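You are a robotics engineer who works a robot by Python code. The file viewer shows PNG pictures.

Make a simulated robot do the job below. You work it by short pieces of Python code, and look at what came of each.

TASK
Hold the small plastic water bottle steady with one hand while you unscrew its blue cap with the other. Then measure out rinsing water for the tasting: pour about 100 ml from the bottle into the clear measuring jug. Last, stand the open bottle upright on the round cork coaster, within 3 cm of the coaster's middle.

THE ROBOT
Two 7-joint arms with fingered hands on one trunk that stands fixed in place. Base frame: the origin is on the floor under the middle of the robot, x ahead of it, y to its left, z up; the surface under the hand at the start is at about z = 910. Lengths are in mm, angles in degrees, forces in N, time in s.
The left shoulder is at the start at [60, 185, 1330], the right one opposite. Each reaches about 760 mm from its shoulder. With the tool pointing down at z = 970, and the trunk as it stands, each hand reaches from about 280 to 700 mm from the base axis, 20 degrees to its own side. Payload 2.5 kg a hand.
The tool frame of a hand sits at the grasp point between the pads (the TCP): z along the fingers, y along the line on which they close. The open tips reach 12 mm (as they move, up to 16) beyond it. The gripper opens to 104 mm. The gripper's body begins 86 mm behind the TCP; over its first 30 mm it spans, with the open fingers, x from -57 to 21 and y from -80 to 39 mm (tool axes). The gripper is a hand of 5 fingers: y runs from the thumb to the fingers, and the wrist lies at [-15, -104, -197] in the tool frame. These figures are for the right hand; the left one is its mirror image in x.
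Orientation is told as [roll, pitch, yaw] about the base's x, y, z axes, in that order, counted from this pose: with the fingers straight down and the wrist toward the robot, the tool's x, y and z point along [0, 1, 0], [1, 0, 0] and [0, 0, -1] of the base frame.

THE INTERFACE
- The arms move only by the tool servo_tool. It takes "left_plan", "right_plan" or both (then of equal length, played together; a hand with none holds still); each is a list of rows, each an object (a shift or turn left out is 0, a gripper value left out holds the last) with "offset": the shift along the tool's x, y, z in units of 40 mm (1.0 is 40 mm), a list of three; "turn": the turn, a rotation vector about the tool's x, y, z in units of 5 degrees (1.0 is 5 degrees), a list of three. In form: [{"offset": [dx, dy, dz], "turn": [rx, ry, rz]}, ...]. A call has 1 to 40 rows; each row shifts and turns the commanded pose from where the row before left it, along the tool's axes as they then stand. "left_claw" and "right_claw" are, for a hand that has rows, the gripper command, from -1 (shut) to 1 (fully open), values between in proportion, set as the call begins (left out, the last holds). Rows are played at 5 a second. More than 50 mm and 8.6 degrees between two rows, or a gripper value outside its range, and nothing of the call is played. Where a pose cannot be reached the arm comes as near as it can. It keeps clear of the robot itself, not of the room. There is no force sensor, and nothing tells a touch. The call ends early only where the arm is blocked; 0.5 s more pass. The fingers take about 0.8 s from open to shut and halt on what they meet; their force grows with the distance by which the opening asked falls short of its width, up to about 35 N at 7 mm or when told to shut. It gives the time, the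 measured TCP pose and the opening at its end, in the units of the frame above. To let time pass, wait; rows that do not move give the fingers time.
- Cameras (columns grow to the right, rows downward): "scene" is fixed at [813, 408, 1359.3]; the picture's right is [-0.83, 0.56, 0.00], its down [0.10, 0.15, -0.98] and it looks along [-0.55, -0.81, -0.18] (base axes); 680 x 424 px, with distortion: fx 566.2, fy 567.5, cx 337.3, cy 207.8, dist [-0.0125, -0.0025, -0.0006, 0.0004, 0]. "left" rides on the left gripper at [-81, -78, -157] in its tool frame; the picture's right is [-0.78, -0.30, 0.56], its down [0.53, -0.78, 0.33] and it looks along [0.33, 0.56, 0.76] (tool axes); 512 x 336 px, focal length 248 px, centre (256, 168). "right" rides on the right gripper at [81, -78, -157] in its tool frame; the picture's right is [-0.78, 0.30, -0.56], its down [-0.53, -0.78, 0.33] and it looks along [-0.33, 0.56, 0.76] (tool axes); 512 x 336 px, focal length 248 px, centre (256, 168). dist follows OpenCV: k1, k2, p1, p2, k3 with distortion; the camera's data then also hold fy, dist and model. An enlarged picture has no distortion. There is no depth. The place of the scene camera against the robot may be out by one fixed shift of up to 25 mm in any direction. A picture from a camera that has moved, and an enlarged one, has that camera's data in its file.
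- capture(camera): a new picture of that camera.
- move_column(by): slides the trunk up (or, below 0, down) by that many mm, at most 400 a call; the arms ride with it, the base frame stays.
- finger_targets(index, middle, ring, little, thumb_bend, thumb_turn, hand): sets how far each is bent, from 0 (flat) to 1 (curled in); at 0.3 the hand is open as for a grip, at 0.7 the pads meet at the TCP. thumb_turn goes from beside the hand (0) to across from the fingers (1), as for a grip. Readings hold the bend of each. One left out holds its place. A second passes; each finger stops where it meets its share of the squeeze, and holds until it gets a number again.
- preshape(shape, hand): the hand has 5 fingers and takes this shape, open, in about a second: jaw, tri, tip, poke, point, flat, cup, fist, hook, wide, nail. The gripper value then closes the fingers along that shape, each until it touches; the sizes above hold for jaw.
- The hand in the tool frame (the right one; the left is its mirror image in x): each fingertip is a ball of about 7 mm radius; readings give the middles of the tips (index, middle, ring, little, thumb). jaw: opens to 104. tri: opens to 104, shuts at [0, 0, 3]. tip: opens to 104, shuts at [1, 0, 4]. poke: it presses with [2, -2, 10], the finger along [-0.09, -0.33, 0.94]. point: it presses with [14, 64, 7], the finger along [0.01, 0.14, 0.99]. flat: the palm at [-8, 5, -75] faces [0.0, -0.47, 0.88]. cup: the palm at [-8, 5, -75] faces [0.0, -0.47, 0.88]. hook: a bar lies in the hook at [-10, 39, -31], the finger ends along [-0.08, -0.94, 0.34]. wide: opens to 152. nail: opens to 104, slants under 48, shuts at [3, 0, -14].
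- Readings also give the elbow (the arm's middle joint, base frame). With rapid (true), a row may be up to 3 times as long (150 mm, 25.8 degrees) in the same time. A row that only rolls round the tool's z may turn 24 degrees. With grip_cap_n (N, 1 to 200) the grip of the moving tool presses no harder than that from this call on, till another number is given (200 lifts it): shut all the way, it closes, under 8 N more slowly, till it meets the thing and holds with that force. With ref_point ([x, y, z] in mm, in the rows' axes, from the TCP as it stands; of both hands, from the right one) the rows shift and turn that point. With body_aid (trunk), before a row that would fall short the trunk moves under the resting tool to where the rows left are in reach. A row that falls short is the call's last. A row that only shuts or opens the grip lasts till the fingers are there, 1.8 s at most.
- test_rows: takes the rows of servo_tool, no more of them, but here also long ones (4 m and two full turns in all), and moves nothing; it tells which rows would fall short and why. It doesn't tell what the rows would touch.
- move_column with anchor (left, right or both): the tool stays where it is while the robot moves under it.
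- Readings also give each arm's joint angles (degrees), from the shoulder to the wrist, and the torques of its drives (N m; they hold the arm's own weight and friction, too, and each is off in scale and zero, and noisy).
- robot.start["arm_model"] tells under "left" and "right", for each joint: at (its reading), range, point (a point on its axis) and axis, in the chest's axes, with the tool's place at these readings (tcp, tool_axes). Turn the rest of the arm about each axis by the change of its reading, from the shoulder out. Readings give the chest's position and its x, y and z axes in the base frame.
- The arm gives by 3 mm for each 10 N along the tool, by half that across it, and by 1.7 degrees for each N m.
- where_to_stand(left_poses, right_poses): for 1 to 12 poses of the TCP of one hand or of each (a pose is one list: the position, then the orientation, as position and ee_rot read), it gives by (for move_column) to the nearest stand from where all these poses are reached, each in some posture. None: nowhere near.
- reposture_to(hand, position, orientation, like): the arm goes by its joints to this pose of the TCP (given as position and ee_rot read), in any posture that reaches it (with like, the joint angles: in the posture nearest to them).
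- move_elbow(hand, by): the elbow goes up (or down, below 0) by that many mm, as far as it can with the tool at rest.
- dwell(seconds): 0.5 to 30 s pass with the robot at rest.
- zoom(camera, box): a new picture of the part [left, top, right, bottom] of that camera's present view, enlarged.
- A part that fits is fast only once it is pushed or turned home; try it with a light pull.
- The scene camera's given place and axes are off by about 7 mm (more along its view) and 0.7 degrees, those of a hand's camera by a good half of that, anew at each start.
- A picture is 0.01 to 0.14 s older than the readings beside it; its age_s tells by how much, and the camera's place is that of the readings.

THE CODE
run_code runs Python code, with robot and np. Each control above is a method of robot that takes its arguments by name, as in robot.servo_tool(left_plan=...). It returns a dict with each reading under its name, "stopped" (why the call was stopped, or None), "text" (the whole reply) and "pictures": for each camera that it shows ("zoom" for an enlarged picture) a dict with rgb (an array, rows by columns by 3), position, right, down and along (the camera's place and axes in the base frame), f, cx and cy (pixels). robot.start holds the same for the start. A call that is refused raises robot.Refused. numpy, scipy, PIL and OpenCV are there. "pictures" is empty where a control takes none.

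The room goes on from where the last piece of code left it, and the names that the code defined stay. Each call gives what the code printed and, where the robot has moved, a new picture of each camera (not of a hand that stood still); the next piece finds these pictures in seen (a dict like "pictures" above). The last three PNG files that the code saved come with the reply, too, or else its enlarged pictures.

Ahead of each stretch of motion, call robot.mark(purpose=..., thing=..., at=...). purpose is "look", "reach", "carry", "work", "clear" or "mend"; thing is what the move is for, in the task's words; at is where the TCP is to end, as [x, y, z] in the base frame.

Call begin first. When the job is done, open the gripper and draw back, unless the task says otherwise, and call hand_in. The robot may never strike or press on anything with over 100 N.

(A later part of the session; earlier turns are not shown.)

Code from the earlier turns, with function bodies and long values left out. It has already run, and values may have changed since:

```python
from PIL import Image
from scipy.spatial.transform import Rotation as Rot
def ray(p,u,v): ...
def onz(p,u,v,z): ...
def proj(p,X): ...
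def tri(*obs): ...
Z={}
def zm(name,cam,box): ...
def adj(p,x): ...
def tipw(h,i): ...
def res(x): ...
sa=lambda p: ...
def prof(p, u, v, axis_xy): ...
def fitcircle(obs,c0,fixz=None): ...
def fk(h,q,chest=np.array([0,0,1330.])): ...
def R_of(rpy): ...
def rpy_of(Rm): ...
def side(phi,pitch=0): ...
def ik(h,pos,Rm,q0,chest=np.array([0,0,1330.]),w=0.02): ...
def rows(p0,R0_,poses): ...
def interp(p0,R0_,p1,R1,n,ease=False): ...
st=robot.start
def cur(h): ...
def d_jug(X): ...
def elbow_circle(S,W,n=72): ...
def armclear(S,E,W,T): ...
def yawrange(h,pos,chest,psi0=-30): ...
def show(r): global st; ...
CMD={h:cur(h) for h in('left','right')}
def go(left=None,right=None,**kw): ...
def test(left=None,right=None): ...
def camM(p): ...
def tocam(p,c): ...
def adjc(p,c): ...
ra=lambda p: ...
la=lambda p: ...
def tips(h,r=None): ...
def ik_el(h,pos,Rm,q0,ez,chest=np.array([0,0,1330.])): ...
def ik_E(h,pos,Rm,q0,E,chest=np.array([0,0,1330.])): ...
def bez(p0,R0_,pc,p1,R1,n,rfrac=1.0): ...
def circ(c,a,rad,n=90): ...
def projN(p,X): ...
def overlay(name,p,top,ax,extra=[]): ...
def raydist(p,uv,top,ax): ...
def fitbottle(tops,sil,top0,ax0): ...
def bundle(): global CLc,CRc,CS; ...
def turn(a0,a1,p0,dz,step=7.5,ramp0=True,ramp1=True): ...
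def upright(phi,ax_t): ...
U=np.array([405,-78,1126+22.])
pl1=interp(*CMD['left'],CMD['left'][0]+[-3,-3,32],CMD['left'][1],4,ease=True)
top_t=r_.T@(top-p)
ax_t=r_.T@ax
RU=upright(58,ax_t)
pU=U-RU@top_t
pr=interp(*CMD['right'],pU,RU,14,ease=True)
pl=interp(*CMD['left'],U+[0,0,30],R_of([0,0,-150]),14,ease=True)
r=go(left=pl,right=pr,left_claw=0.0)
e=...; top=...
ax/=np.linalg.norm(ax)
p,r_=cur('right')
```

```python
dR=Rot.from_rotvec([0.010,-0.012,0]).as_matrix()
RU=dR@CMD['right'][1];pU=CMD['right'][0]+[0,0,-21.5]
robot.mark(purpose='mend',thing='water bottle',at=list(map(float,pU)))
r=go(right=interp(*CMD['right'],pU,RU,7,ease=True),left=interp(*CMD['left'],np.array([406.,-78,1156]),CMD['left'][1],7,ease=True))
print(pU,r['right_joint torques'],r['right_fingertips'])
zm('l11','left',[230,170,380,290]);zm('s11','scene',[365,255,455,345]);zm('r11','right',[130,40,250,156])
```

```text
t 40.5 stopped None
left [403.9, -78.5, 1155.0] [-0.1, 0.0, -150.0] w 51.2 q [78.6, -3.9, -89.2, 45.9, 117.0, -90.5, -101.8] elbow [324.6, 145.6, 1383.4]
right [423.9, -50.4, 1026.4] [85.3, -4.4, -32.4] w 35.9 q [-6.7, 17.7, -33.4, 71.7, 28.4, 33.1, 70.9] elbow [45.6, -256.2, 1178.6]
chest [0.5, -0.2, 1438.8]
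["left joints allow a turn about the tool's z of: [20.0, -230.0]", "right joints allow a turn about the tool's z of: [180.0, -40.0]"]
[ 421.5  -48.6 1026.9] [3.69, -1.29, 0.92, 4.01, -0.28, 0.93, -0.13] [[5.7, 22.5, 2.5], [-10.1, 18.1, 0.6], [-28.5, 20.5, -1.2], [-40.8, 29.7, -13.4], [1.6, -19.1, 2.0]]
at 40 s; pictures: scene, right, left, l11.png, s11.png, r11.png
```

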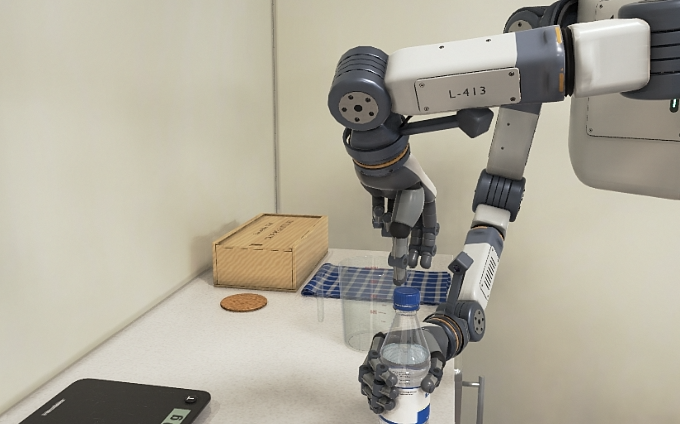

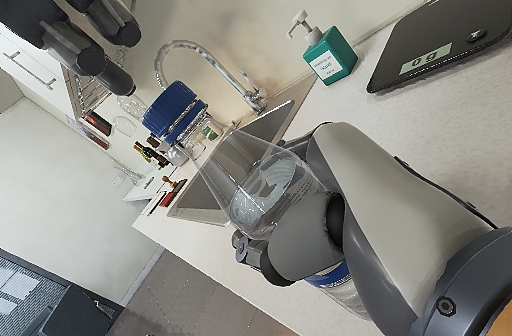

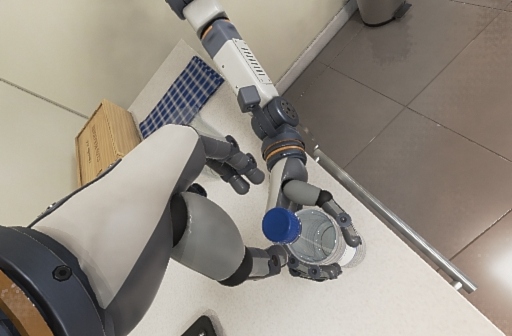

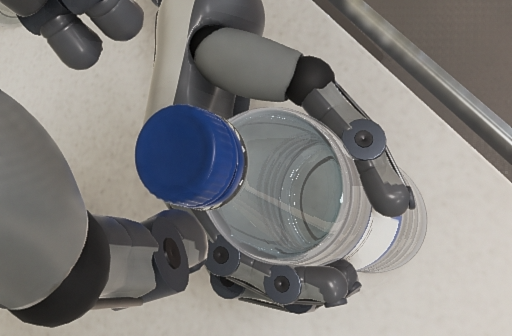

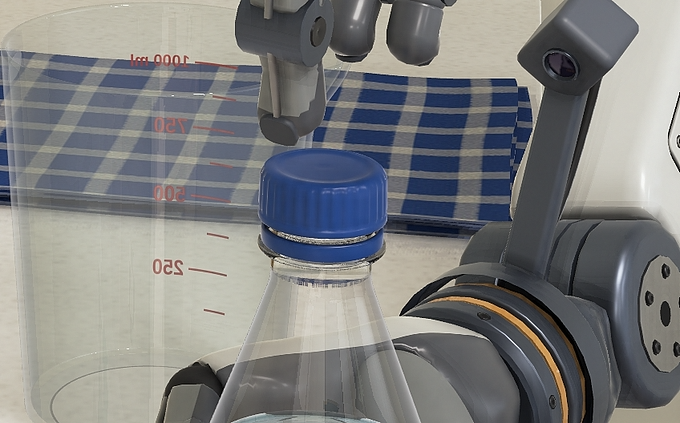

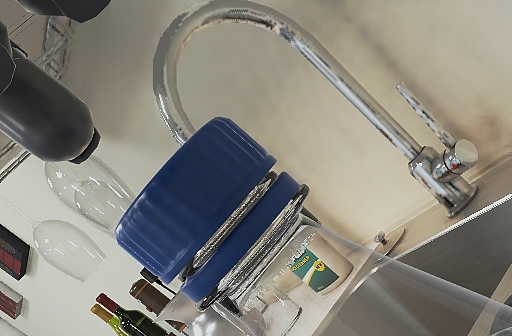

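```python
X,e=tri((sa(Z['s11']),324,166),(la(Z['l11']),177,155));print(X,e)
X3,e=tri((sa(Z['s11']),324,166),(la(Z['l11']),177,155),(ra(Z['r11']),166,177));print(X3,e)
p,r_=cur('left');print(p,CMD['left'][0])
overlay('o1',sa(Z['s11']),X3,np.array([0,0,1.]),tips('left'));overlay('o2',la(Z['l11']),X3,np.array([0,0,1.]),tips('left'));overlay('o3',ra(Z['r11']),X3,np.array([0,0,1.]),tips('left'))
print(st['left_joint torques'])
```

```text
[ 408.7  -76.8 1127.3] [0.4, 0.4]
[ 408.5  -77.5 1126.7] [0.5, 0.6, 0.4]
[ 403.9  -78.5 1155. ] [ 406.  -78. 1156.]
[9.75, -1.11, 3.39, 1.35, 0.82, -0.23, -0.03]
at 40 s; pictures: o1.png, o2.png, o3.png
```

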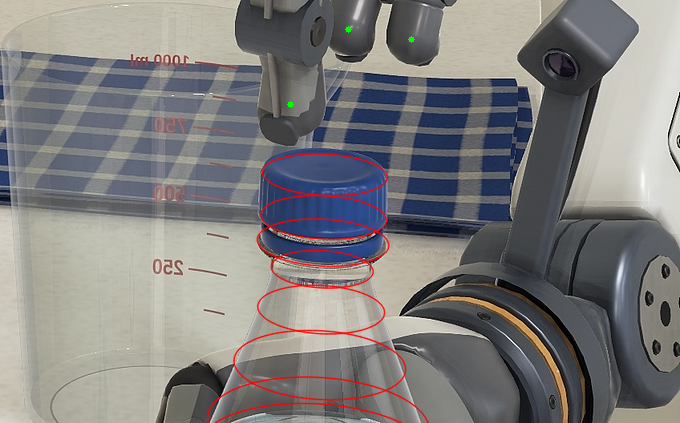

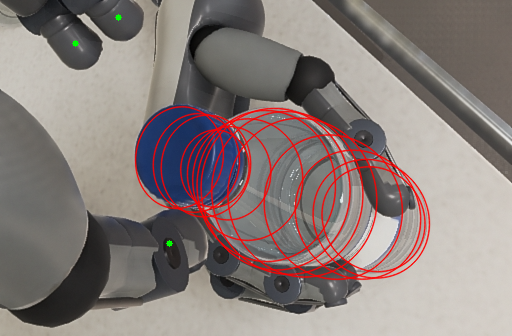

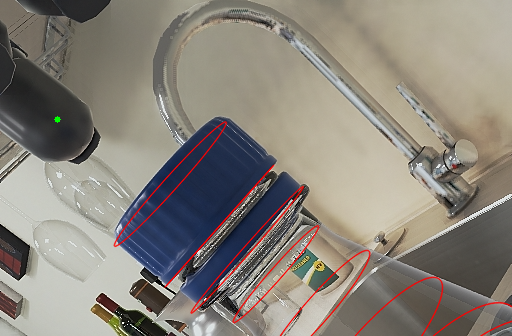

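```python
CAP=np.array([410.2,-76.8,1125.3]);Rl=R_of([0,0,-150])
robot.mark(purpose='reach',thing='blue cap',at=list(map(float,CAP)))
r=go(left=bez(*CMD['left'],CAP+[0,0,18],CAP,Rl,5),right=interp(*CMD['right'],CMD['right'][0]+[0,0,-1.5],CMD['right'][1],3),left_claw=-0.15)
print(r['right_joint torques'],r['left_joint torques'],r['left_fingertips'])
zm('l12','left',[200,130,360,270]);zm('s12','scene',[365,255,455,345]);zm('r12','right',[130,40,250,156])
```

```text
t 41.9 stopped None
left [407.7, -76.3, 1122.4] [-0.1, -0.1, -150.1] w 42.9 q [75.1, -6.4, -89.8, 39.3, 114.9, -89.8, -106.8] elbow [316.2, 132.2, 1370.3]
right [423.7, -49.3, 1027.2] [85.2, -4.5, -32.4] w 35.9 q [-6.7, 17.7, -33.3, 71.6, 28.3, 33.1, 70.7] elbow [45.6, -256.2, 1178.6]
chest [0.2, -0.3, 1438.8]
["left joints allow a turn about the tool's z of: [10.0, -70.0]", "right joints allow a turn about the tool's z of: [180.0, -40.0]"]
[2.54, -0.67, 0.69, 2.51, -0.17, 0.31, -0.2] [9.56, -1.28, 2.86, 1.61, 0.75, -0.23, -0.02] [[-8.7, 28.9, 4.6], [7.7, 29.4, 4.4], [25.9, -6.9, -54.7], [35.6, -8.3, -61.3], [0.4, -30.3, 2.6]]
at 42 s; pictures: scene, left, l12.png, s12.png, r12.png
```

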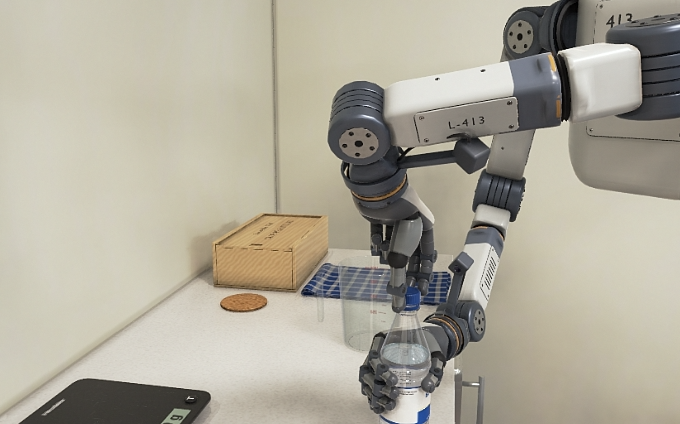

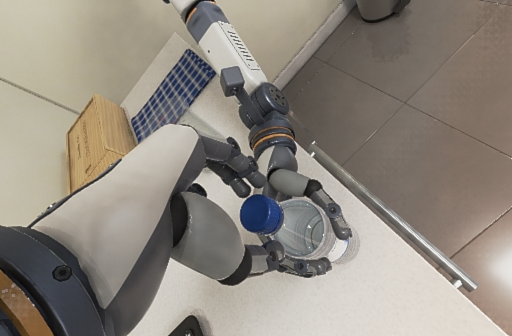

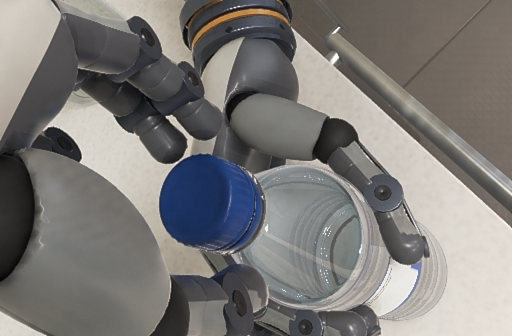

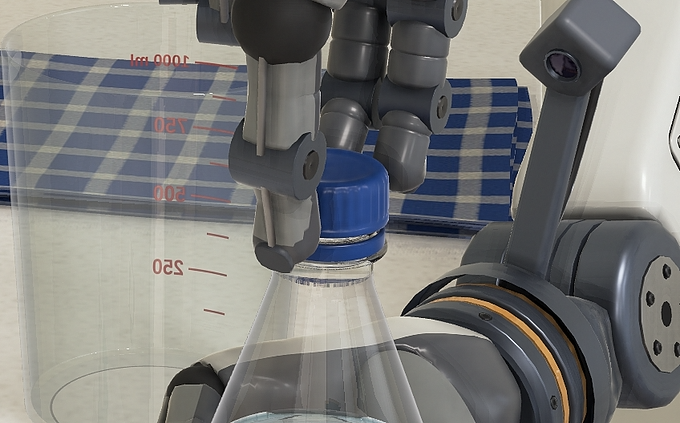

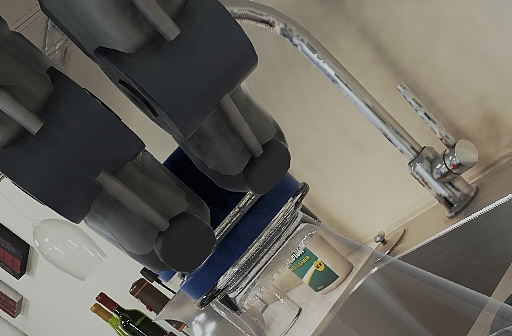

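```python
X,e=tri((sa(Z['s12']),325,166),(la(Z['l12']),202,200));p,r_=cur('left');print(X,e,r_.T@(X-p))
X7,e=tri((sa(Z['s7_cap']),342,177),(la(Z['l7']),209,204));print(X7,e,R_of([-.2,0,-160.2]).T@(X7-[405.6,-65.8,1212.0]))
for a1 in(-80,0,60):
    print(a1,robot.test_rows(left_plan=rows(*CMD['left'],turn(-150,a1,CAP,1.5)))['text'].split('\n')[0])
overlay('o3',ra(Z['r12']),X3,np.array([0,0,1.]),tips('left'))
```

```text
[ 409.3  -74.1 1127.6] [1.6, 1.6] [-1.1 -2.5 -5.2]
[ 407.7  -62.3 1213.3] [0.6, 0.6] [-2.6 -3.1 -1.3]
-80 every row is in reach
0 every row is in reach
60 every row is in reach
at 42 s; pictures: scene, o3.png
```

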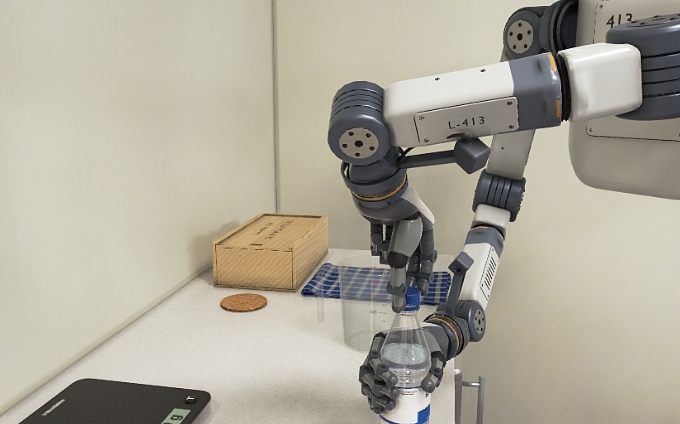

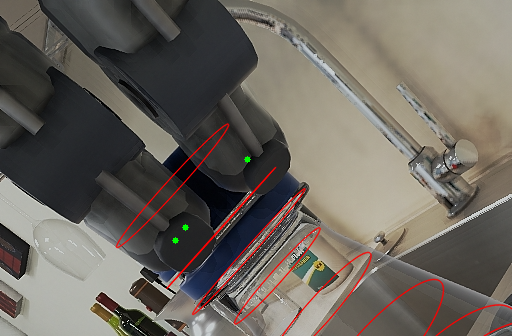

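```python
CAP=CAP+Rl@np.array([0.7,0.3,-1.5])
r=go(left=[(CAP,Rl)]*4,left_claw=-0.63,grip_cap_n=200)
print(r['left_fingertips'],r['left_joint torques'],r['right_joint torques'])
zm('l13','left',[232,187,300,245]);zm('s13','scene',[365,255,455,345])
robot.mark(purpose='work',thing='blue cap',at=list(map(float,CAP)))
r=go(left=turn(-150,-128,CAP,0.2,step=4))
print(r['left_fingertips'],r['right_fingertips'],r['left_joint torques'],r['right_joint torques'])
zm('l14','left',[232,187,300,245]);zm('s14','scene',[365,255,455,345])
```

```text
t 43.2 stopped None
left [408.3, -77.7, 1125.6] [-0.1, 0.0, -150.1] w 23.7 q [75.3, -6.7, -89.6, 39.0, 114.9, -90.1, -106.7] elbow [317.3, 133.8, 1368.6]
right [423.9, -49.6, 1027.0] [85.2, -4.3, -32.5] w 35.7 q [-6.7, 17.7, -33.4, 71.6, 28.4, 33.1, 71.0] elbow [45.6, -256.2, 1178.6]
chest [0.3, -0.1, 1438.8]
["left joints allow a turn about the tool's z of: [10.0, -70.0]"]
[[-9.0, 19.2, 4.6], [9.4, 20.6, 4.1], [24.9, -7.5, -61.7], [36.1, -7.5, -66.8], [-0.7, -17.9, 1.8]] [10.77, -1.87, 3.77, 1.8, 1.2, 0.01, -0.06] [2.98, -0.85, 0.11, 2.79, -0.39, 0.46, -0.29]
t 45.2 stopped None
left [407.8, -76.5, 1125.6] [-0.1, 0.2, -128.6] w 24.5 q [75.1, 5.9, -90.9, 59.7, 115.4, -72.8, -82.6] elbow [318.1, 191.5, 1369.2]
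right [423.5, -51.9, 1025.3] [85.4, -4.1, -31.9] w 35.6 q [-6.1, 18.3, -34.2, 71.1, 28.8, 33.4, 71.5] elbow [46.4, -259.0, 1179.5]
chest [-0.4, -0.6, 1440.3]
["left joints allow a turn about the tool's z of: [30.0, -50.0]"]
[[-9.0, 18.6, 2.4], [7.2, 21.9, 3.9], [25.3, -3.9, -65.7], [37.2, -5.6, -70.4], [4.1, -17.4, 2.3]] [[7.6, 22.3, 2.5], [-10.2, 17.7, -0.5], [-27.9, 19.9, -2.0], [-42.2, 29.4, -12.7], [1.6, -19.1, 2.0]] [10.63, -1.4, 5.55, 1.44, 1.03, 0.87, 0.14] [1.7, -0.84, -0.14, 2.8, -0.55, 0.13, -0.43]
at 45 s; pictures: scene, left, s13.png, l14.png, s14.png
```

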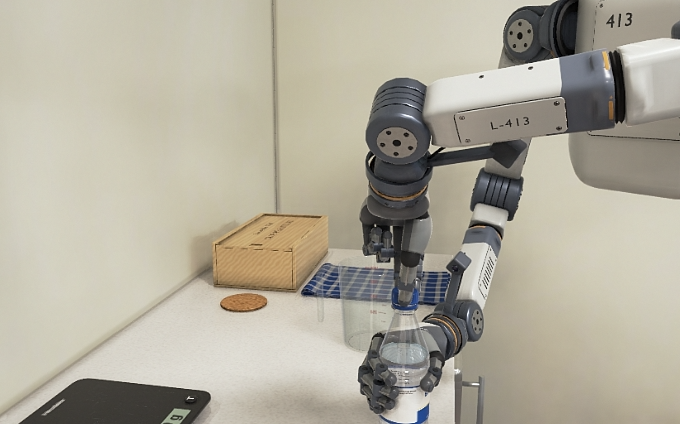

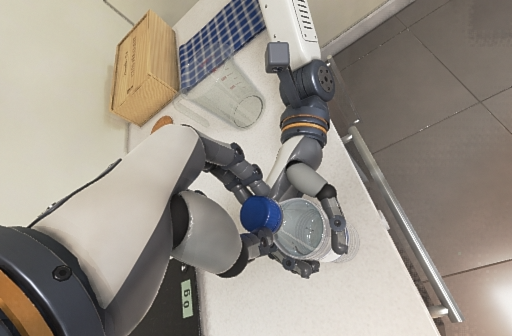

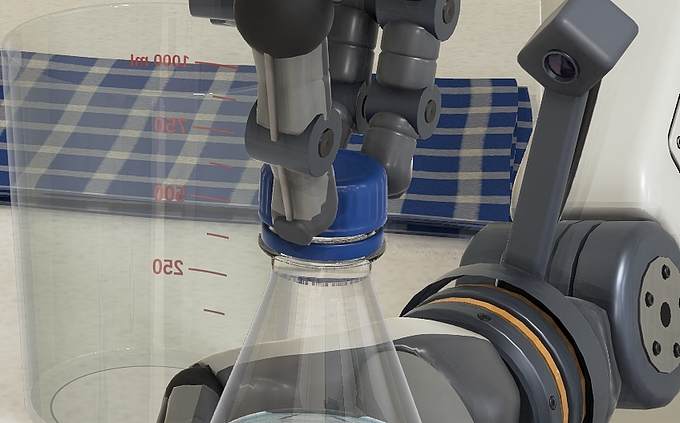

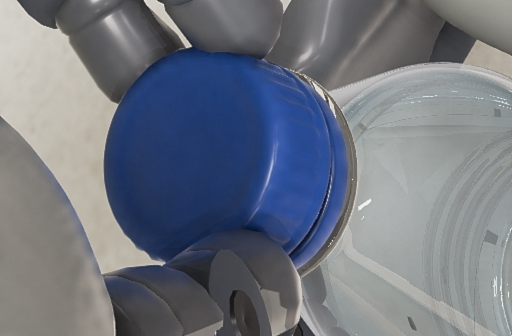

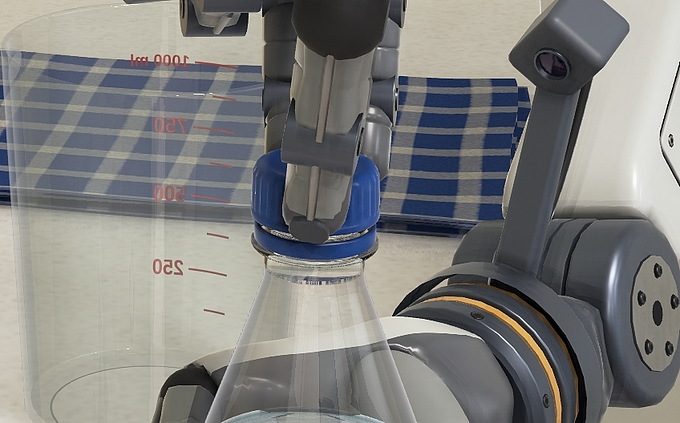

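View /workdir/runs/start0/l13.png

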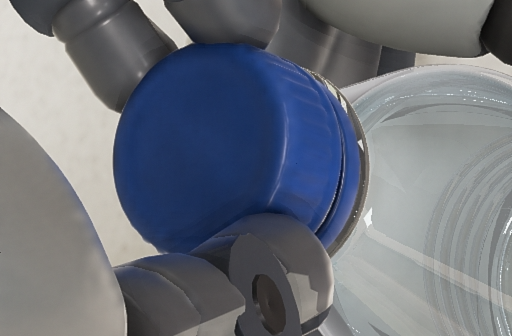

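```python
def watch(tag):
    print('tips',st['left_fingertips'][0],st['left_fingertips'][1],st['left_fingertips'][4],st['left_bend'],'tq',st['left_joint torques'],st['right_joint torques'])
    print('rtips',st['right_fingertips'])
    zm('l'+tag,'left',[225,180,310,250]);zm('s'+tag,'scene',[365,255,455,345]);zm('r'+tag,'right',[130,40,250,156])
r=go(left=turn(-128,-110,CAP+[0,0,0.2],0.1,step=4))
watch('15')
```

```text
t 47.1 stopped None
left [404.8, -79.9, 1128.6] [-0.4, -0.4, -110.0] w 12.6 q [75.1, 13.6, -92.0, 74.1, 109.8, -58.5, -59.8] elbow [315.9, 229.0, 1369.8]
right [425.9, -47.9, 1025.9] [85.0, -4.0, -32.0] w 35.5 q [-6.0, 17.8, -33.9, 71.4, 28.9, 32.2, 70.8] elbow [47.6, -255.9, 1179.7]
chest [-0.4, -0.4, 1440.4]
["left joints allow a turn about the tool's z of: [50.0, -30.0]"]
tips [-8.0, 12.2, 3.2] [9.7, 11.9, 3.1] [-9.9, 1.5, -1.1] [0.67, 0.67, 1.0, 1.0, 0.77, 0.98] tq [10.95, 2.29, 4.27, -1.57, -1.41, 0.92, -0.37] [-1.0, 0.24, 0.02, 1.87, -0.47, 0.79, -0.29]
rtips [[6.6, 22.8, 3.0], [-10.2, 17.7, -0.5], [-26.8, 18.4, -2.2], [-41.3, 27.9, -12.5], [1.8, -18.8, 0.6]]
at 47 s; pictures: scene, left, l15.png, s15.png, r15.png
```

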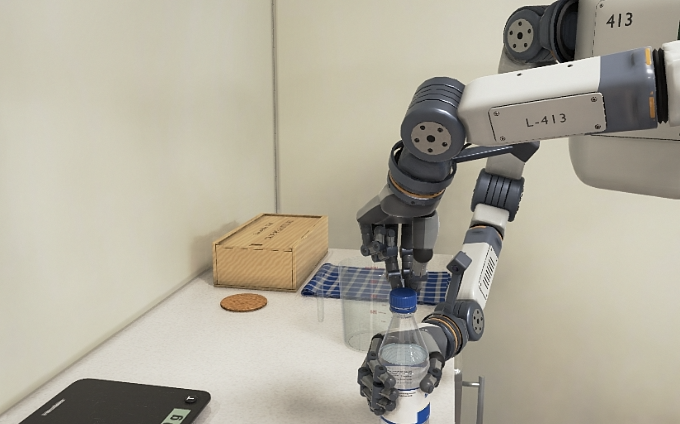

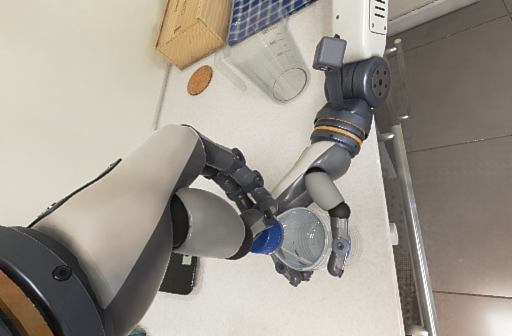

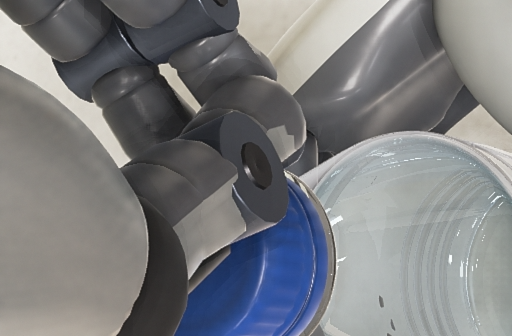

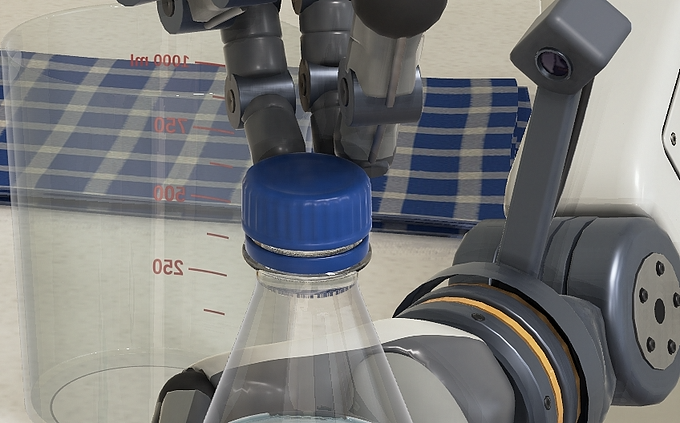

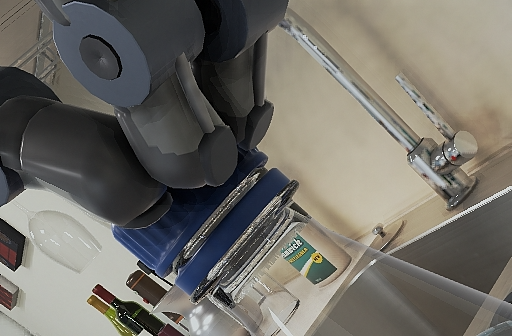

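```python
X,e=tri((sa(Z['s15']),307,171),(ra(Z['r15']),170,183));print(X,e)
p,r_=cur('left');print(r_.T@(X-p));print(tips('left'))
zm('l15b','left',[215,180,375,300]);zm('s15b','scene',[340,260,490,424])
overlay('o1',la(Z['l15b']),np.array([410.5,-80.5,1126]),np.array([0,0,1.]),tips('left'))
Image.fromarray(Z['s15b']['rgb']).save('s15b.png')
zm('r15b','right',[140,75,226,150])
```

```text
[ 413.8  -76.6 1125.7] [1.6, 1.6]
[ 7.4 -6.2  2.8]
[[ 393.1  -88.6 1125.5]
 [ 409.8  -94.4 1125.5]
 [ 430.5  -84.6 1194.1]
 [ 442.3  -87.1 1198.7]
 [ 395.   -77.9 1129.8]]
at 47 s; pictures: o1.png, s15b.png, r15b.png
```

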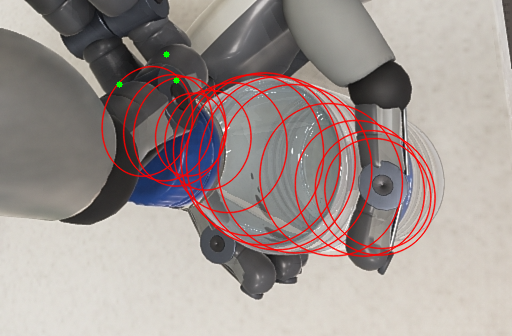

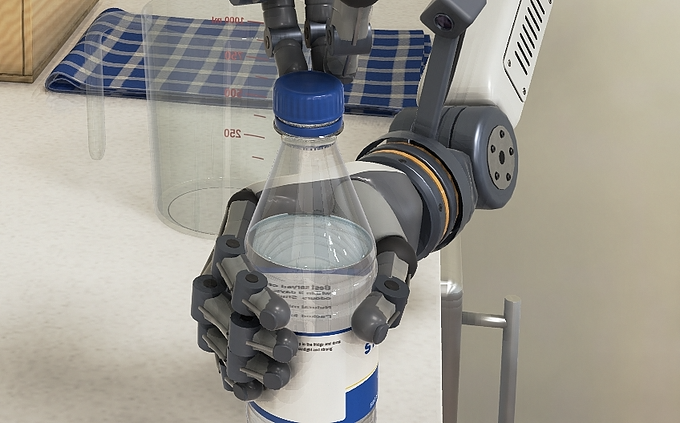

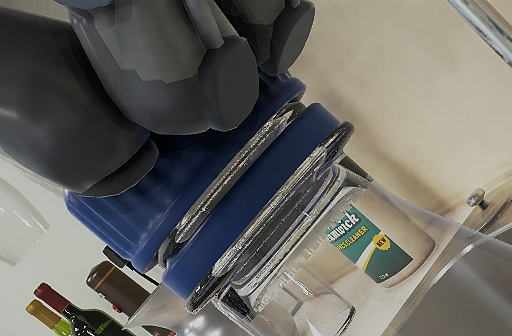

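```python
robot.mark(purpose='mend',thing='blue cap',at=[409.,-77.,1160.])
p,Rc=CMD['left']
r=go(left=interp(p,Rc,p+[0,0,36],Rc,4),left_claw=0.1)
r=robot.preshape(shape='tip',hand='left');show(r);print(r['left_bend'],r['left_fingertips'],r['right_fingertips'],r['right_joint torques'])
zm('l16','left',[230,170,380,290]);zm('s16','scene',[365,255,455,345]);zm('r16','right',[130,40,250,156])
```

```text
t 48.5 stopped None
left [407.9, -77.4, 1162.5] [0.0, 0.1, -110.0] w 57.1 q [78.6, 14.9, -89.9, 76.6, 110.3, -61.6, -57.0] elbow [320.6, 233.7, 1388.0]
right [421.0, -48.9, 1026.5] [85.5, -4.2, -32.4] w 35.3 q [-6.5, 17.7, -33.8, 71.2, 28.8, 33.5, 70.8] elbow [48.5, -257.1, 1178.1]
chest [-0.8, -0.4, 1440.3]
["left joints allow a turn about the tool's z of: [60.0, -190.0]"]
t 49.4 stopped None
left [407.9, -77.4, 1162.3] [0.0, 0.1, -110.0] w 94.6 q [78.5, 14.9, -90.0, 76.6, 110.3, -61.6, -57.0] elbow [320.6, 233.7, 1388.0]
right [421.0, -48.9, 1026.5] [85.5, -4.2, -32.4] w 35.3 q [-6.5, 17.7, -33.8, 71.2, 28.8, 33.5, 70.8] elbow [48.5, -257.1, 1178.1]
chest [-0.8, -0.4, 1440.3]
[]
[0.33, 0.92, 0.95, 0.96, 0.34, 0.97] [[-1.0, 54.0, 4.1], [9.2, -3.0, -45.0], [24.4, -7.1, -54.9], [35.5, -8.0, -62.8], [0.6, -59.7, 2.1]] [[6.9, 21.3, 1.9], [-10.4, 16.9, 0.1], [-26.8, 18.4, -2.2], [-41.3, 27.9, -12.5], [0.8, -19.3, 0.8]] [2.54, 0.05, 1.44, 1.94, -0.11, 0.09, -0.39]
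at 52 s; pictures: scene, right, left, l16.png, s16.png, r16.png
```

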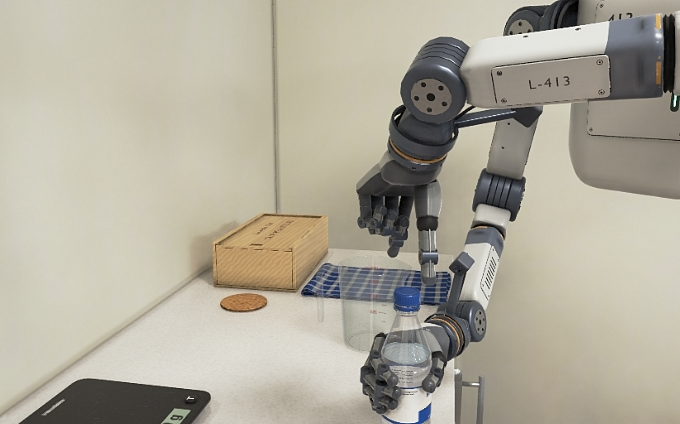

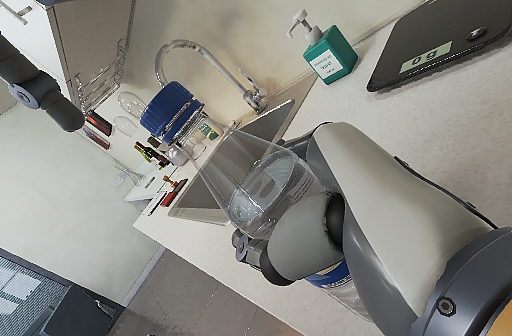

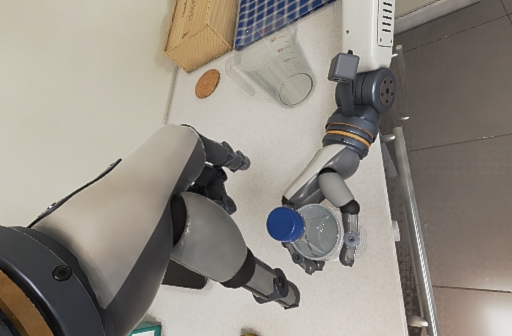

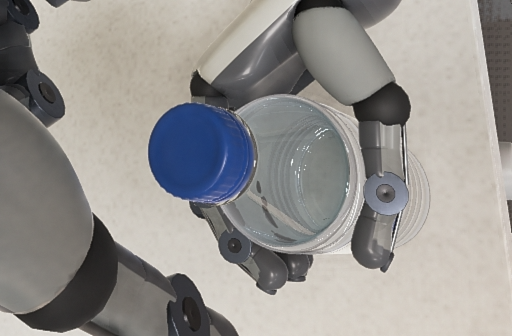

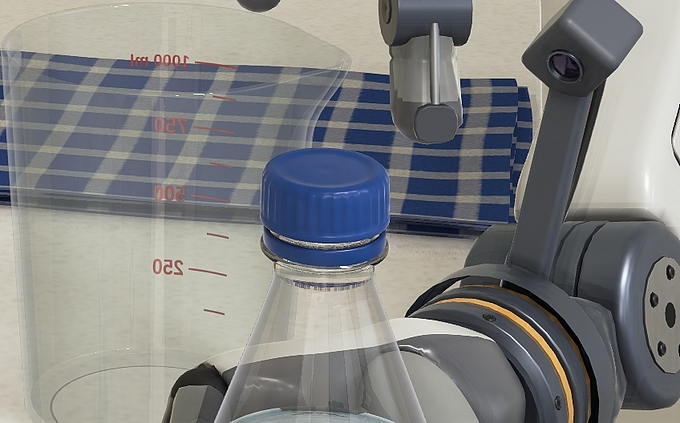

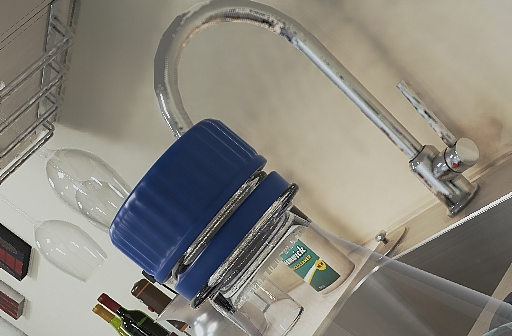

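```python
a=Image.fromarray(Z['r11']['rgb']).crop((105,105,325,325)).resize((660,660),Image.LANCZOS);b=Image.fromarray(Z['r16']['rgb']).crop((98,106,318,326)).resize((660,660),Image.LANCZOS)
im=Image.new('RGB',(1320,660));im.paste(a,(0,0));im.paste(b,(660,0));im=Image.fromarray((255*(np.array(im)/255.)**0.6).astype(np.uint8));im.save('cmp.png')
X3,e=tri((sa(Z['s16']),326,166),(la(Z['l16']),191,151),(ra(Z['r16']),158,177));print(X3,e)
def lside(phi,pitch):
    z=np.array([np.cos(np.radians(phi)),np.sin(np.radians(phi)),0]);x=np.array([0,0,-1.]);y=np.cross(z,x)
    return np.c_[x,y,z]@Rot.from_euler('y',pitch,degrees=True).as_matrix()
print(lside(-120,10))
C0=np.array([409.5,-77,1121.])
for a0,a1 in((-120,-40),(-130,-30)):
    R1=lside(a0,10);w=C0-R1[:,2]*30+[0,0,30]
    pl=interp(*CMD['left'],w,R1,16)+[(C0,lside(a,10)) for a in range(a0,a1+1,10)]
    print(robot.test_rows(left_plan=rows(*CMD['left'],pl))['text'].split('\n')[0])
    q=np.array(st['left_joint angles'])
    for i,(p,r_) in enumerate(pl):
        q,e=ik('left',p,r_,q,np.array([0,0,1440.]))
        if i%4==3:print(q,round(e,1),fk('left',q,np.array([0,0,1440.]))[2][[3,5]].ravel())
```

```text
[ 408.6  -74.6 1127.5] [1.5, 1.4, 0.4]
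[[ 0.1  0.9 -0.5]
 [ 0.2 -0.5 -0.9]
 [-1.   0.  -0.2]]
every row is in reach
[ 71.3  17.2 -84.   66.  123.2 -63.7 -53.4] 0.0 [ 310.5  245.7 1357.2  494.1   64.3 1320.4]
[ 63.3  20.5 -79.1  60.6 134.3 -62.6 -46. ] 0.0 [ 293.9  260.9 1326.8  500.1  112.2 1269. ]
[ 54.4  25.4 -75.1  62.1 144.5 -56.3 -36.1] 0.0 [ 268.1  283.1 1297.3  477.6  150.1 1217.2]
[ 44.3  31.2 -71.6  70.2 154.4 -44.2 -25.7] 0.0 [ 232.8  308.7 1272.2  432.2  171.3 1175.7]
[ 14.   29.1 -53.9  93.5 152.5  -5.  -40.5] 0.0 [ 130.4  301.9 1206.2  305.1  119.8 1140.5]
[-16.5  -1.7 -37.5  98.4  89.7  24.5 -14.6] 0.0 [  -1.3  164.5 1177.1  203.     6.7 1140.6]
left hand would fall short: row 27 (row 27: the arm would meet the robot's body; short by 0.0 mm and 4.0 degrees; another posture of the arm reaches the last pose; with body_aid the robot looks for a place from which the rows are in reach)
[ 72.2  14.6 -84.3  62.2 123.4 -67.  -54.8] 0.0 [ 314.1  233.8 1360.4  501.3   56.1 1323.2]
[ 65.7  14.8 -79.9  51.3 134.2 -70.3 -48.6] 0.0 [ 303.9  234.8 1333.7  518.3   99.  1273.8]
[ 58.5  17.1 -76.1  47.4 143.7 -69.  -38.6] 0.0 [ 287.5  245.8 1306.4  508.6  136.9 1221.3]
[ 50.1  22.4 -73.   52.8 152.6 -61.  -26.2] 0.0 [ 261.   270.1 1279.8  475.   163.6 1175.7]
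[ 24.3  31.3 -61.5  86.5 154.  -16.  -35.5] 0.0 [ 167.3  310.2 1225.2  340.8  135.  1140.5]
[-18.8  -3.9 -27.2 100.7 125.9   4.9 -53.5] 0.0 [  -9.5  157.3 1179.8  220.6   41.3 1140.5]
at 56 s; pictures: scene, cmp.png
```

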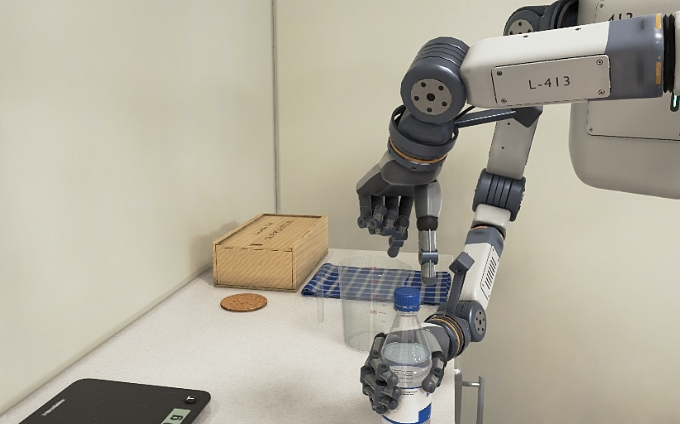

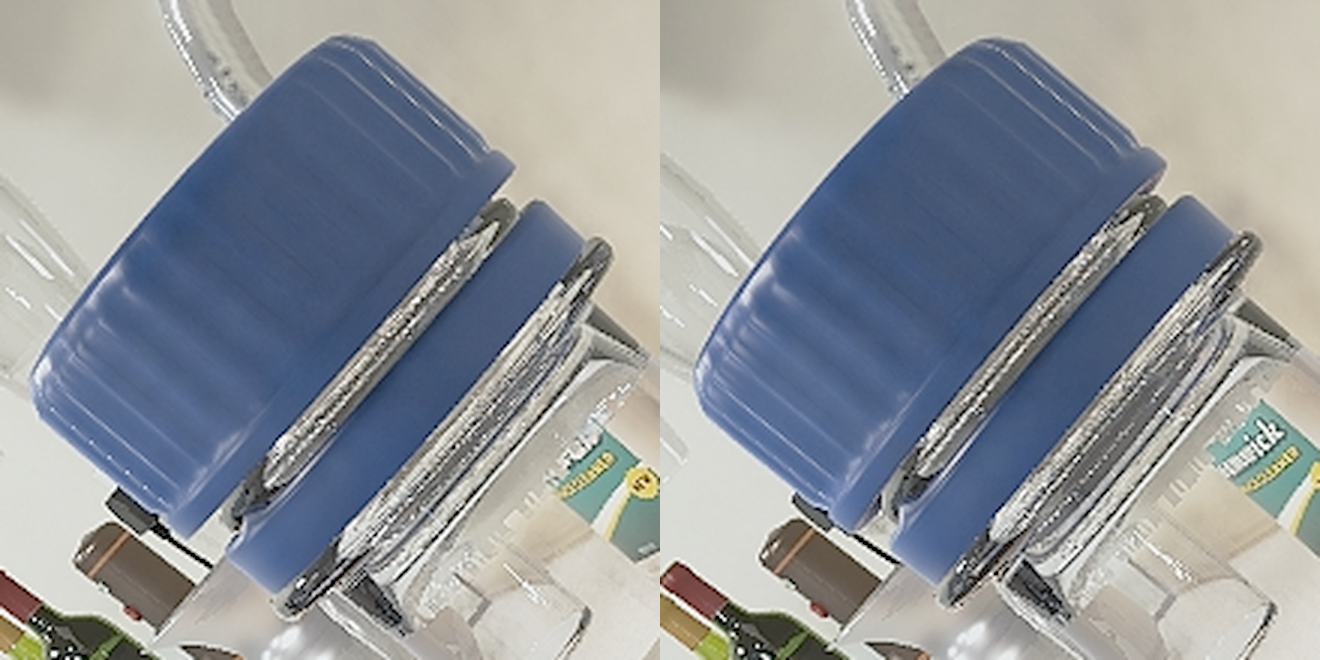

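```python
A0=-128;R1=lside(A0,10);C0=np.array([409.5,-76,1121.5])
w=C0-R1[:,2]*22+[0,0,22]
pl=bez(*CMD['left'],w+[0,0,25],w,R1,20)
print(max(np.linalg.norm(r['turn'])*5 for r in rows(*CMD['left'],pl)))
robot.mark(purpose='reach',thing='blue cap',at=list(map(float,C0)))
r=go(left=pl,left_claw=0.05)
print(r['left_bend'],r['left_fingertips'])
zm('l17','left',[200,150,360,290]);zm('s17','scene',[365,245,475,345]);zm('r17','right',[90,10,270,156])
```

```text
7.729543570089033
t 61.5 stopped None
left [420.4, -57.5, 1146.5] [-79.9, -0.1, -38.2] w 53.6 q [42.7, 21.9, -61.1, 56.8, 140.1, -59.8, -21.7] elbow [240.4, 269.7, 1257.3]
right [421.0, -49.0, 1026.4] [85.5, -4.3, -32.4] w 35.5 q [-6.7, 17.7, -33.7, 71.6, 28.9, 33.3, 70.6] elbow [44.0, -258.3, 1177.5]
chest [-0.1, 1.0, 1438.9]
["left joints allow a turn about the tool's z of: [20.0, -110.0]"]
[0.49, 0.93, 0.95, 0.96, 0.5, 1.0] [[0.3, 33.9, 4.4], [8.9, -4.4, -47.0], [24.4, -7.1, -54.9], [37.0, -7.8, -62.3], [0.2, -35.4, 2.6]]
at 61 s; pictures: scene, left, l17.png, s17.png, r17.png
```

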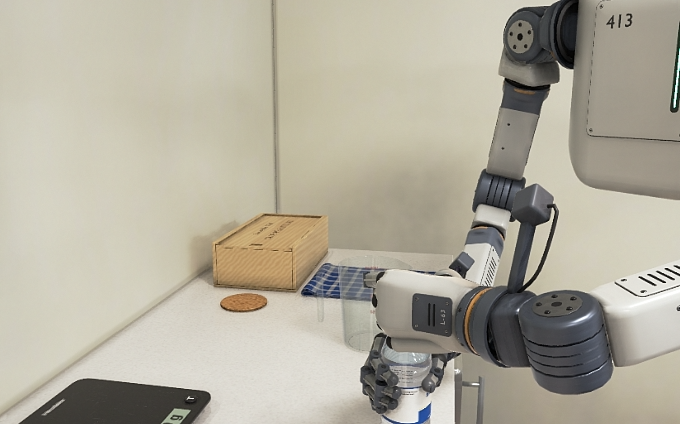

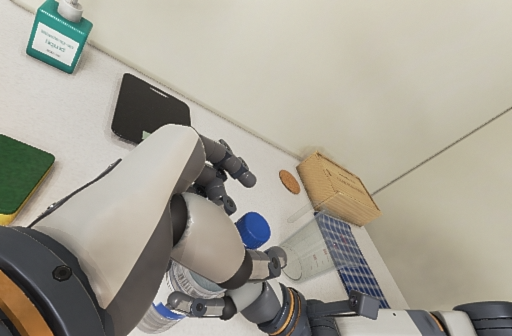

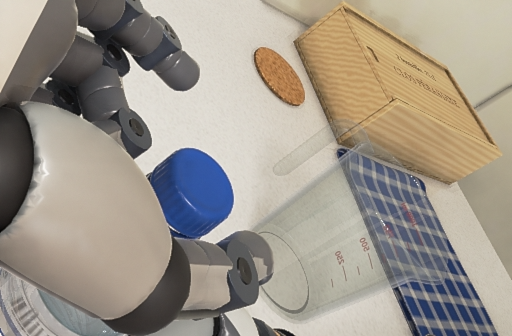

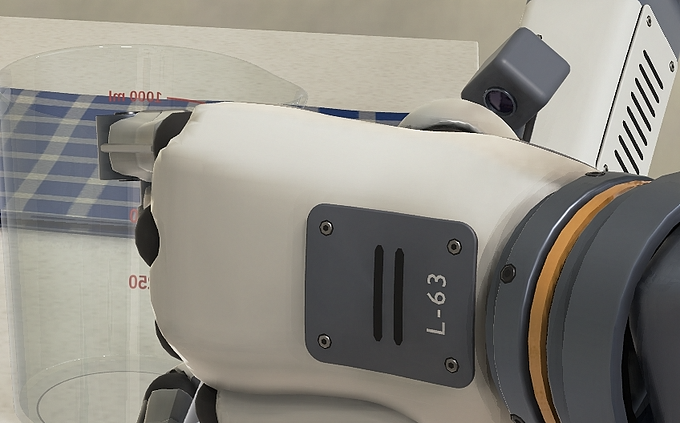

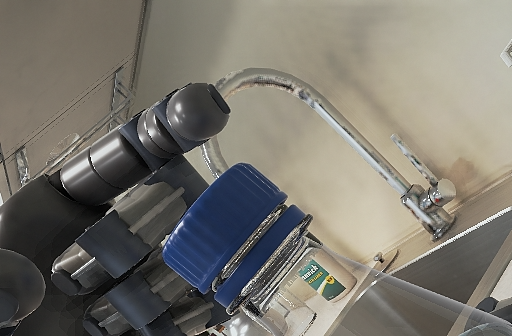

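```python
X,e=tri((la(Z['l17']),200,180),(ra(Z['r17']),199,208));print(X,e)
print(proj(ra(Z['r17']),tips('left')[0]),proj(ra(Z['r17']),tips('left')[4]),proj(la(Z['l17']),tips('left')[0]))
Xi,e=tri((la(Z['l17']),182,72),(ra(Z['r17']),196,111));print('index',Xi,e,tips('left')[0])
print(cur('left')[0],CMD['left'][0])
overlay('o1',la(Z['l17']),X,np.array([0,0,1.]),tips('left'));overlay('o2',ra(Z['r17']),X,np.array([0,0,1.]),tips('left'))
```

```text
[ 410.6  -73.6 1128.6] [0.3, 0.3]
[204.5 115.1] [  2.1 289.5] [176.4  74.6]
index [ 443.8  -81.4 1147.9] [0.3, 0.3] [ 444.4  -81.8 1145.5]
[ 420.4  -57.5 1146.5] [ 422.8  -58.9 1147.3]
at 61 s; pictures: o1.png, o2.png
```

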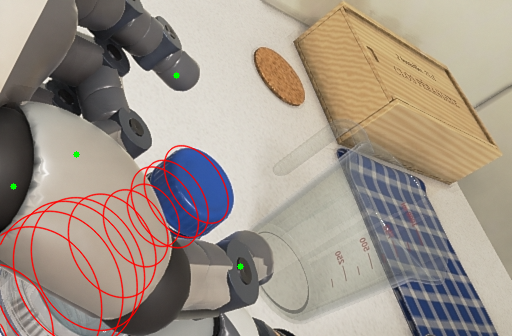

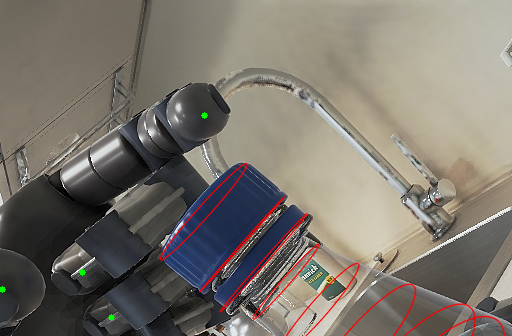

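```python
pc=np.array([414.6,-73.9,1122.3])
robot.mark(purpose='reach',thing='blue cap',at=list(map(float,pc)))
r=go(left=bez(*CMD['left'],pc-R1[:,2]*8+[0,0,3],pc,R1,5),left_claw=-0.12)
print(r['left_bend'],r['left_fingertips'],r['left_joint torques'],r['right_joint torques'])
zm('l18','left',[200,150,320,260]);zm('r18','right',[90,40,270,186])
overlay('o2',ra(Z['r18']),X,np.array([0,0,1.]),tips('left'));print(tips('left'))
```

```text
t 62.9 stopped None
left [411.5, -73.6, 1122.5] [-79.8, -0.1, -38.2] w 44.7 q [40.7, 17.9, -60.7, 52.0, 139.3, -60.0, -25.5] elbow [239.1, 249.8, 1246.5]
right [421.0, -49.0, 1026.4] [85.5, -4.3, -32.4] w 35.5 q [-6.7, 17.7, -33.7, 71.6, 28.9, 33.3, 70.7] elbow [44.0, -258.3, 1177.5]
chest [-0.2, 1.0, 1438.9]
["left joints allow a turn about the tool's z of: [20.0, -110.0]"]
[0.52, 0.93, 0.95, 0.96, 0.53, 1.0] [[-1.0, 30.3, 4.6], [8.9, -4.4, -47.0], [24.4, -7.1, -54.9], [36.3, -8.3, -61.5], [0.7, -30.9, 3.0]] [7.75, -0.56, 2.77, 4.07, 0.93, -0.35, -0.04] [2.74, 0.02, 1.41, 2.18, -0.12, 0.15, -0.39]
[[ 432.4  -96.  1122.7]
 [ 437.6  -33.3 1122.1]
 [ 442.   -23.4 1108.2]
 [ 446.4  -15.9 1097.6]
 [ 385.5  -56.7 1121.2]]
at 63 s; pictures: scene, left, l18.png, r18.png, o2.png
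```

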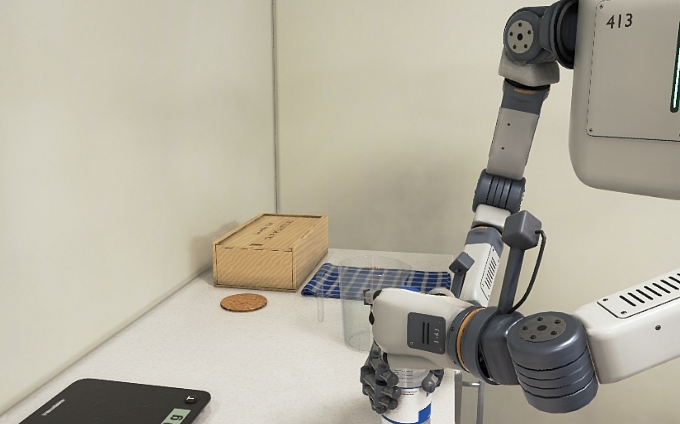

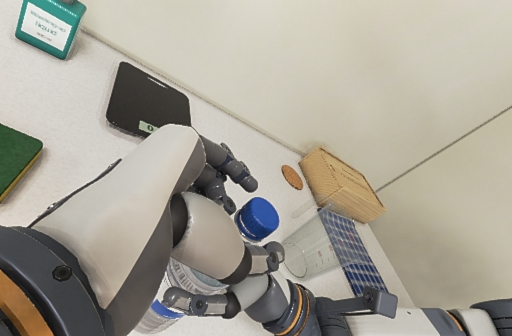

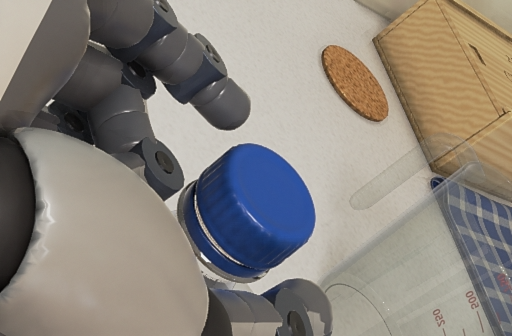

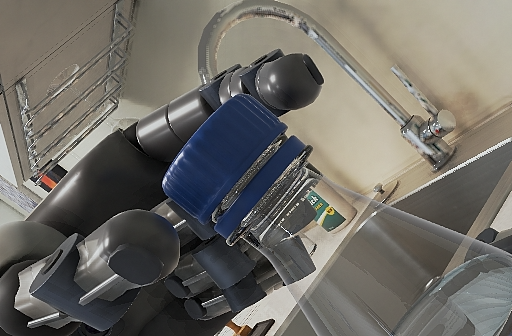

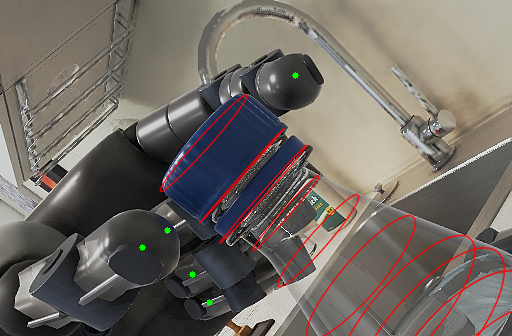

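```python
r=go(left=[CMD['left']],left_claw=-1)
def watch2(tag):
    print('tips',st['left_fingertips'][0],st['left_fingertips'][4],st['left_bend'],'tq',st['left_joint torques'],st['right_joint torques'])
    print('rtips',st['right_fingertips'])
    zm('l'+tag,'left',[215,165,305,260]);zm('r'+tag,'right',[110,55,240,175])
watch2('19')
```

```text
t 64.4 stopped None
left [412.6, -73.9, 1122.0] [-79.8, -0.2, -38.1] w 22.8 q [40.4, 18.2, -60.7, 52.6, 139.3, -59.6, -25.4] elbow [234.4, 254.6, 1244.9]
right [424.5, -49.7, 1025.6] [85.5, -4.1, -32.6] w 35.1 q [-6.6, 17.7, -33.6, 71.6, 29.0, 33.1, 70.6] elbow [42.9, -252.5, 1177.2]
chest [-0.0, 1.0, 1438.9]
["left joints allow a turn about the tool's z of: [20.0, -110.0]"]
tips [-0.5, 20.7, 4.4] [0.9, -18.2, 2.1] [0.59, 0.97, 0.98, 0.99, 0.6, 1.0] tq [8.23, -0.48, 3.52, 4.04, 1.14, -0.12, -0.07] [2.15, -0.15, 0.68, 2.31, -0.39, 0.14, -0.42]
rtips [[6.9, 21.3, 1.9], [-10.4, 16.9, 0.1], [-26.8, 18.4, -2.2], [-41.3, 27.9, -12.5], [0.5, -18.7, -0.6]]
at 64 s; pictures: scene, left, l19.png, r19.png
```

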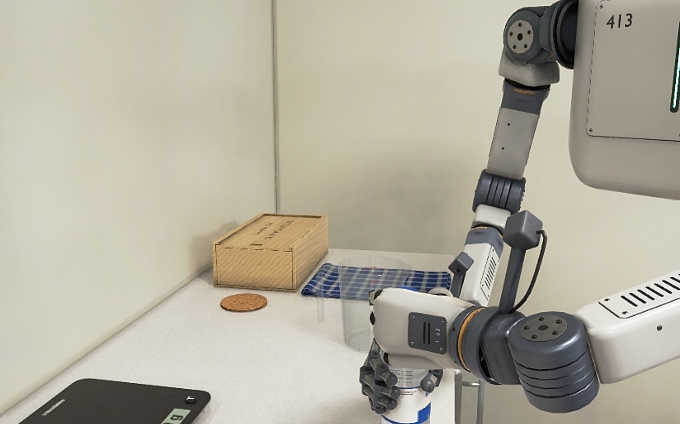

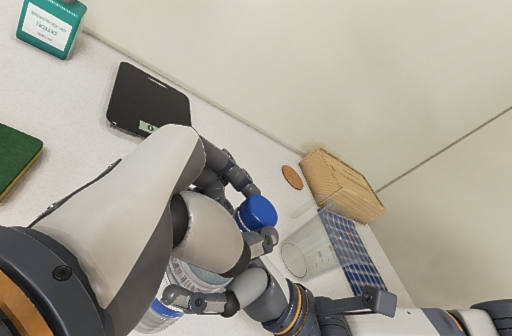

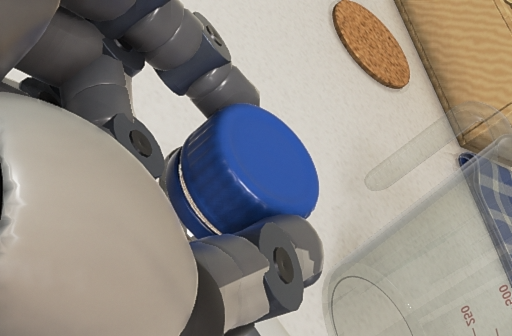

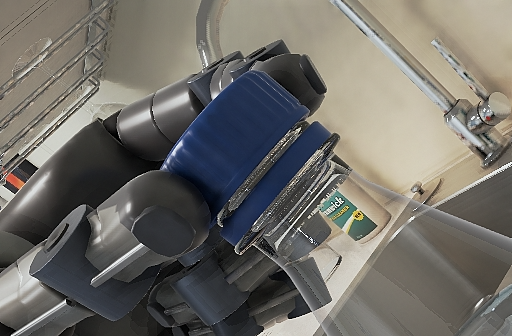

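```python
ctr=pc+R1@np.array([0,1.2,2.2])
def sturn(a0,a1,step=5,dz=0):
    out=[]
    for p,Rr in turn(a0,a1,np.zeros(3),dz,step):
        a=rpy_of(Rr)[2];Rk=lside(a,10);out.append((ctr+p-Rk@np.array([0,1.2,2.2]),Rk))
    return out
robot.mark(purpose='work',thing='blue cap',at=list(map(float,pc)))
r=go(left=sturn(A0,A0+35))
watch2('20')
```

```text
t 66.7 stopped None
left [410.0, -73.0, 1121.6] [-80.0, 0.2, -3.8] w 25.5 q [15.3, 29.4, -52.6, 91.7, 135.1, -10.7, -22.4] elbow [135.2, 305.1, 1208.1]
right [425.4, -50.0, 1025.9] [85.3, -3.9, -31.5] w 35.2 q [-5.9, 18.5, -34.4, 71.6, 28.8, 32.8, 71.7] elbow [50.6, -259.9, 1175.5]
chest [0.1, 0.9, 1438.9]
["left joints allow a turn about the tool's z of: [80.0, -170.0]"]
tips [0.5, 23.9, 3.3] [0.4, -15.1, 0.4] [0.56, 1.0, 1.0, 1.0, 0.62, 1.0] tq [6.41, 0.53, 4.25, 4.03, 0.31, 0.94, -0.03] [0.25, -0.55, 0.82, 2.14, -0.36, 0.56, -0.47]
rtips [[5.9, 24.0, 2.9], [-9.3, 16.4, 0.3], [-27.7, 17.9, -2.0], [-41.3, 27.9, -12.5], [1.2, -18.0, -0.1]]
at 67 s; pictures: scene, left, l20.png, r20.png
```

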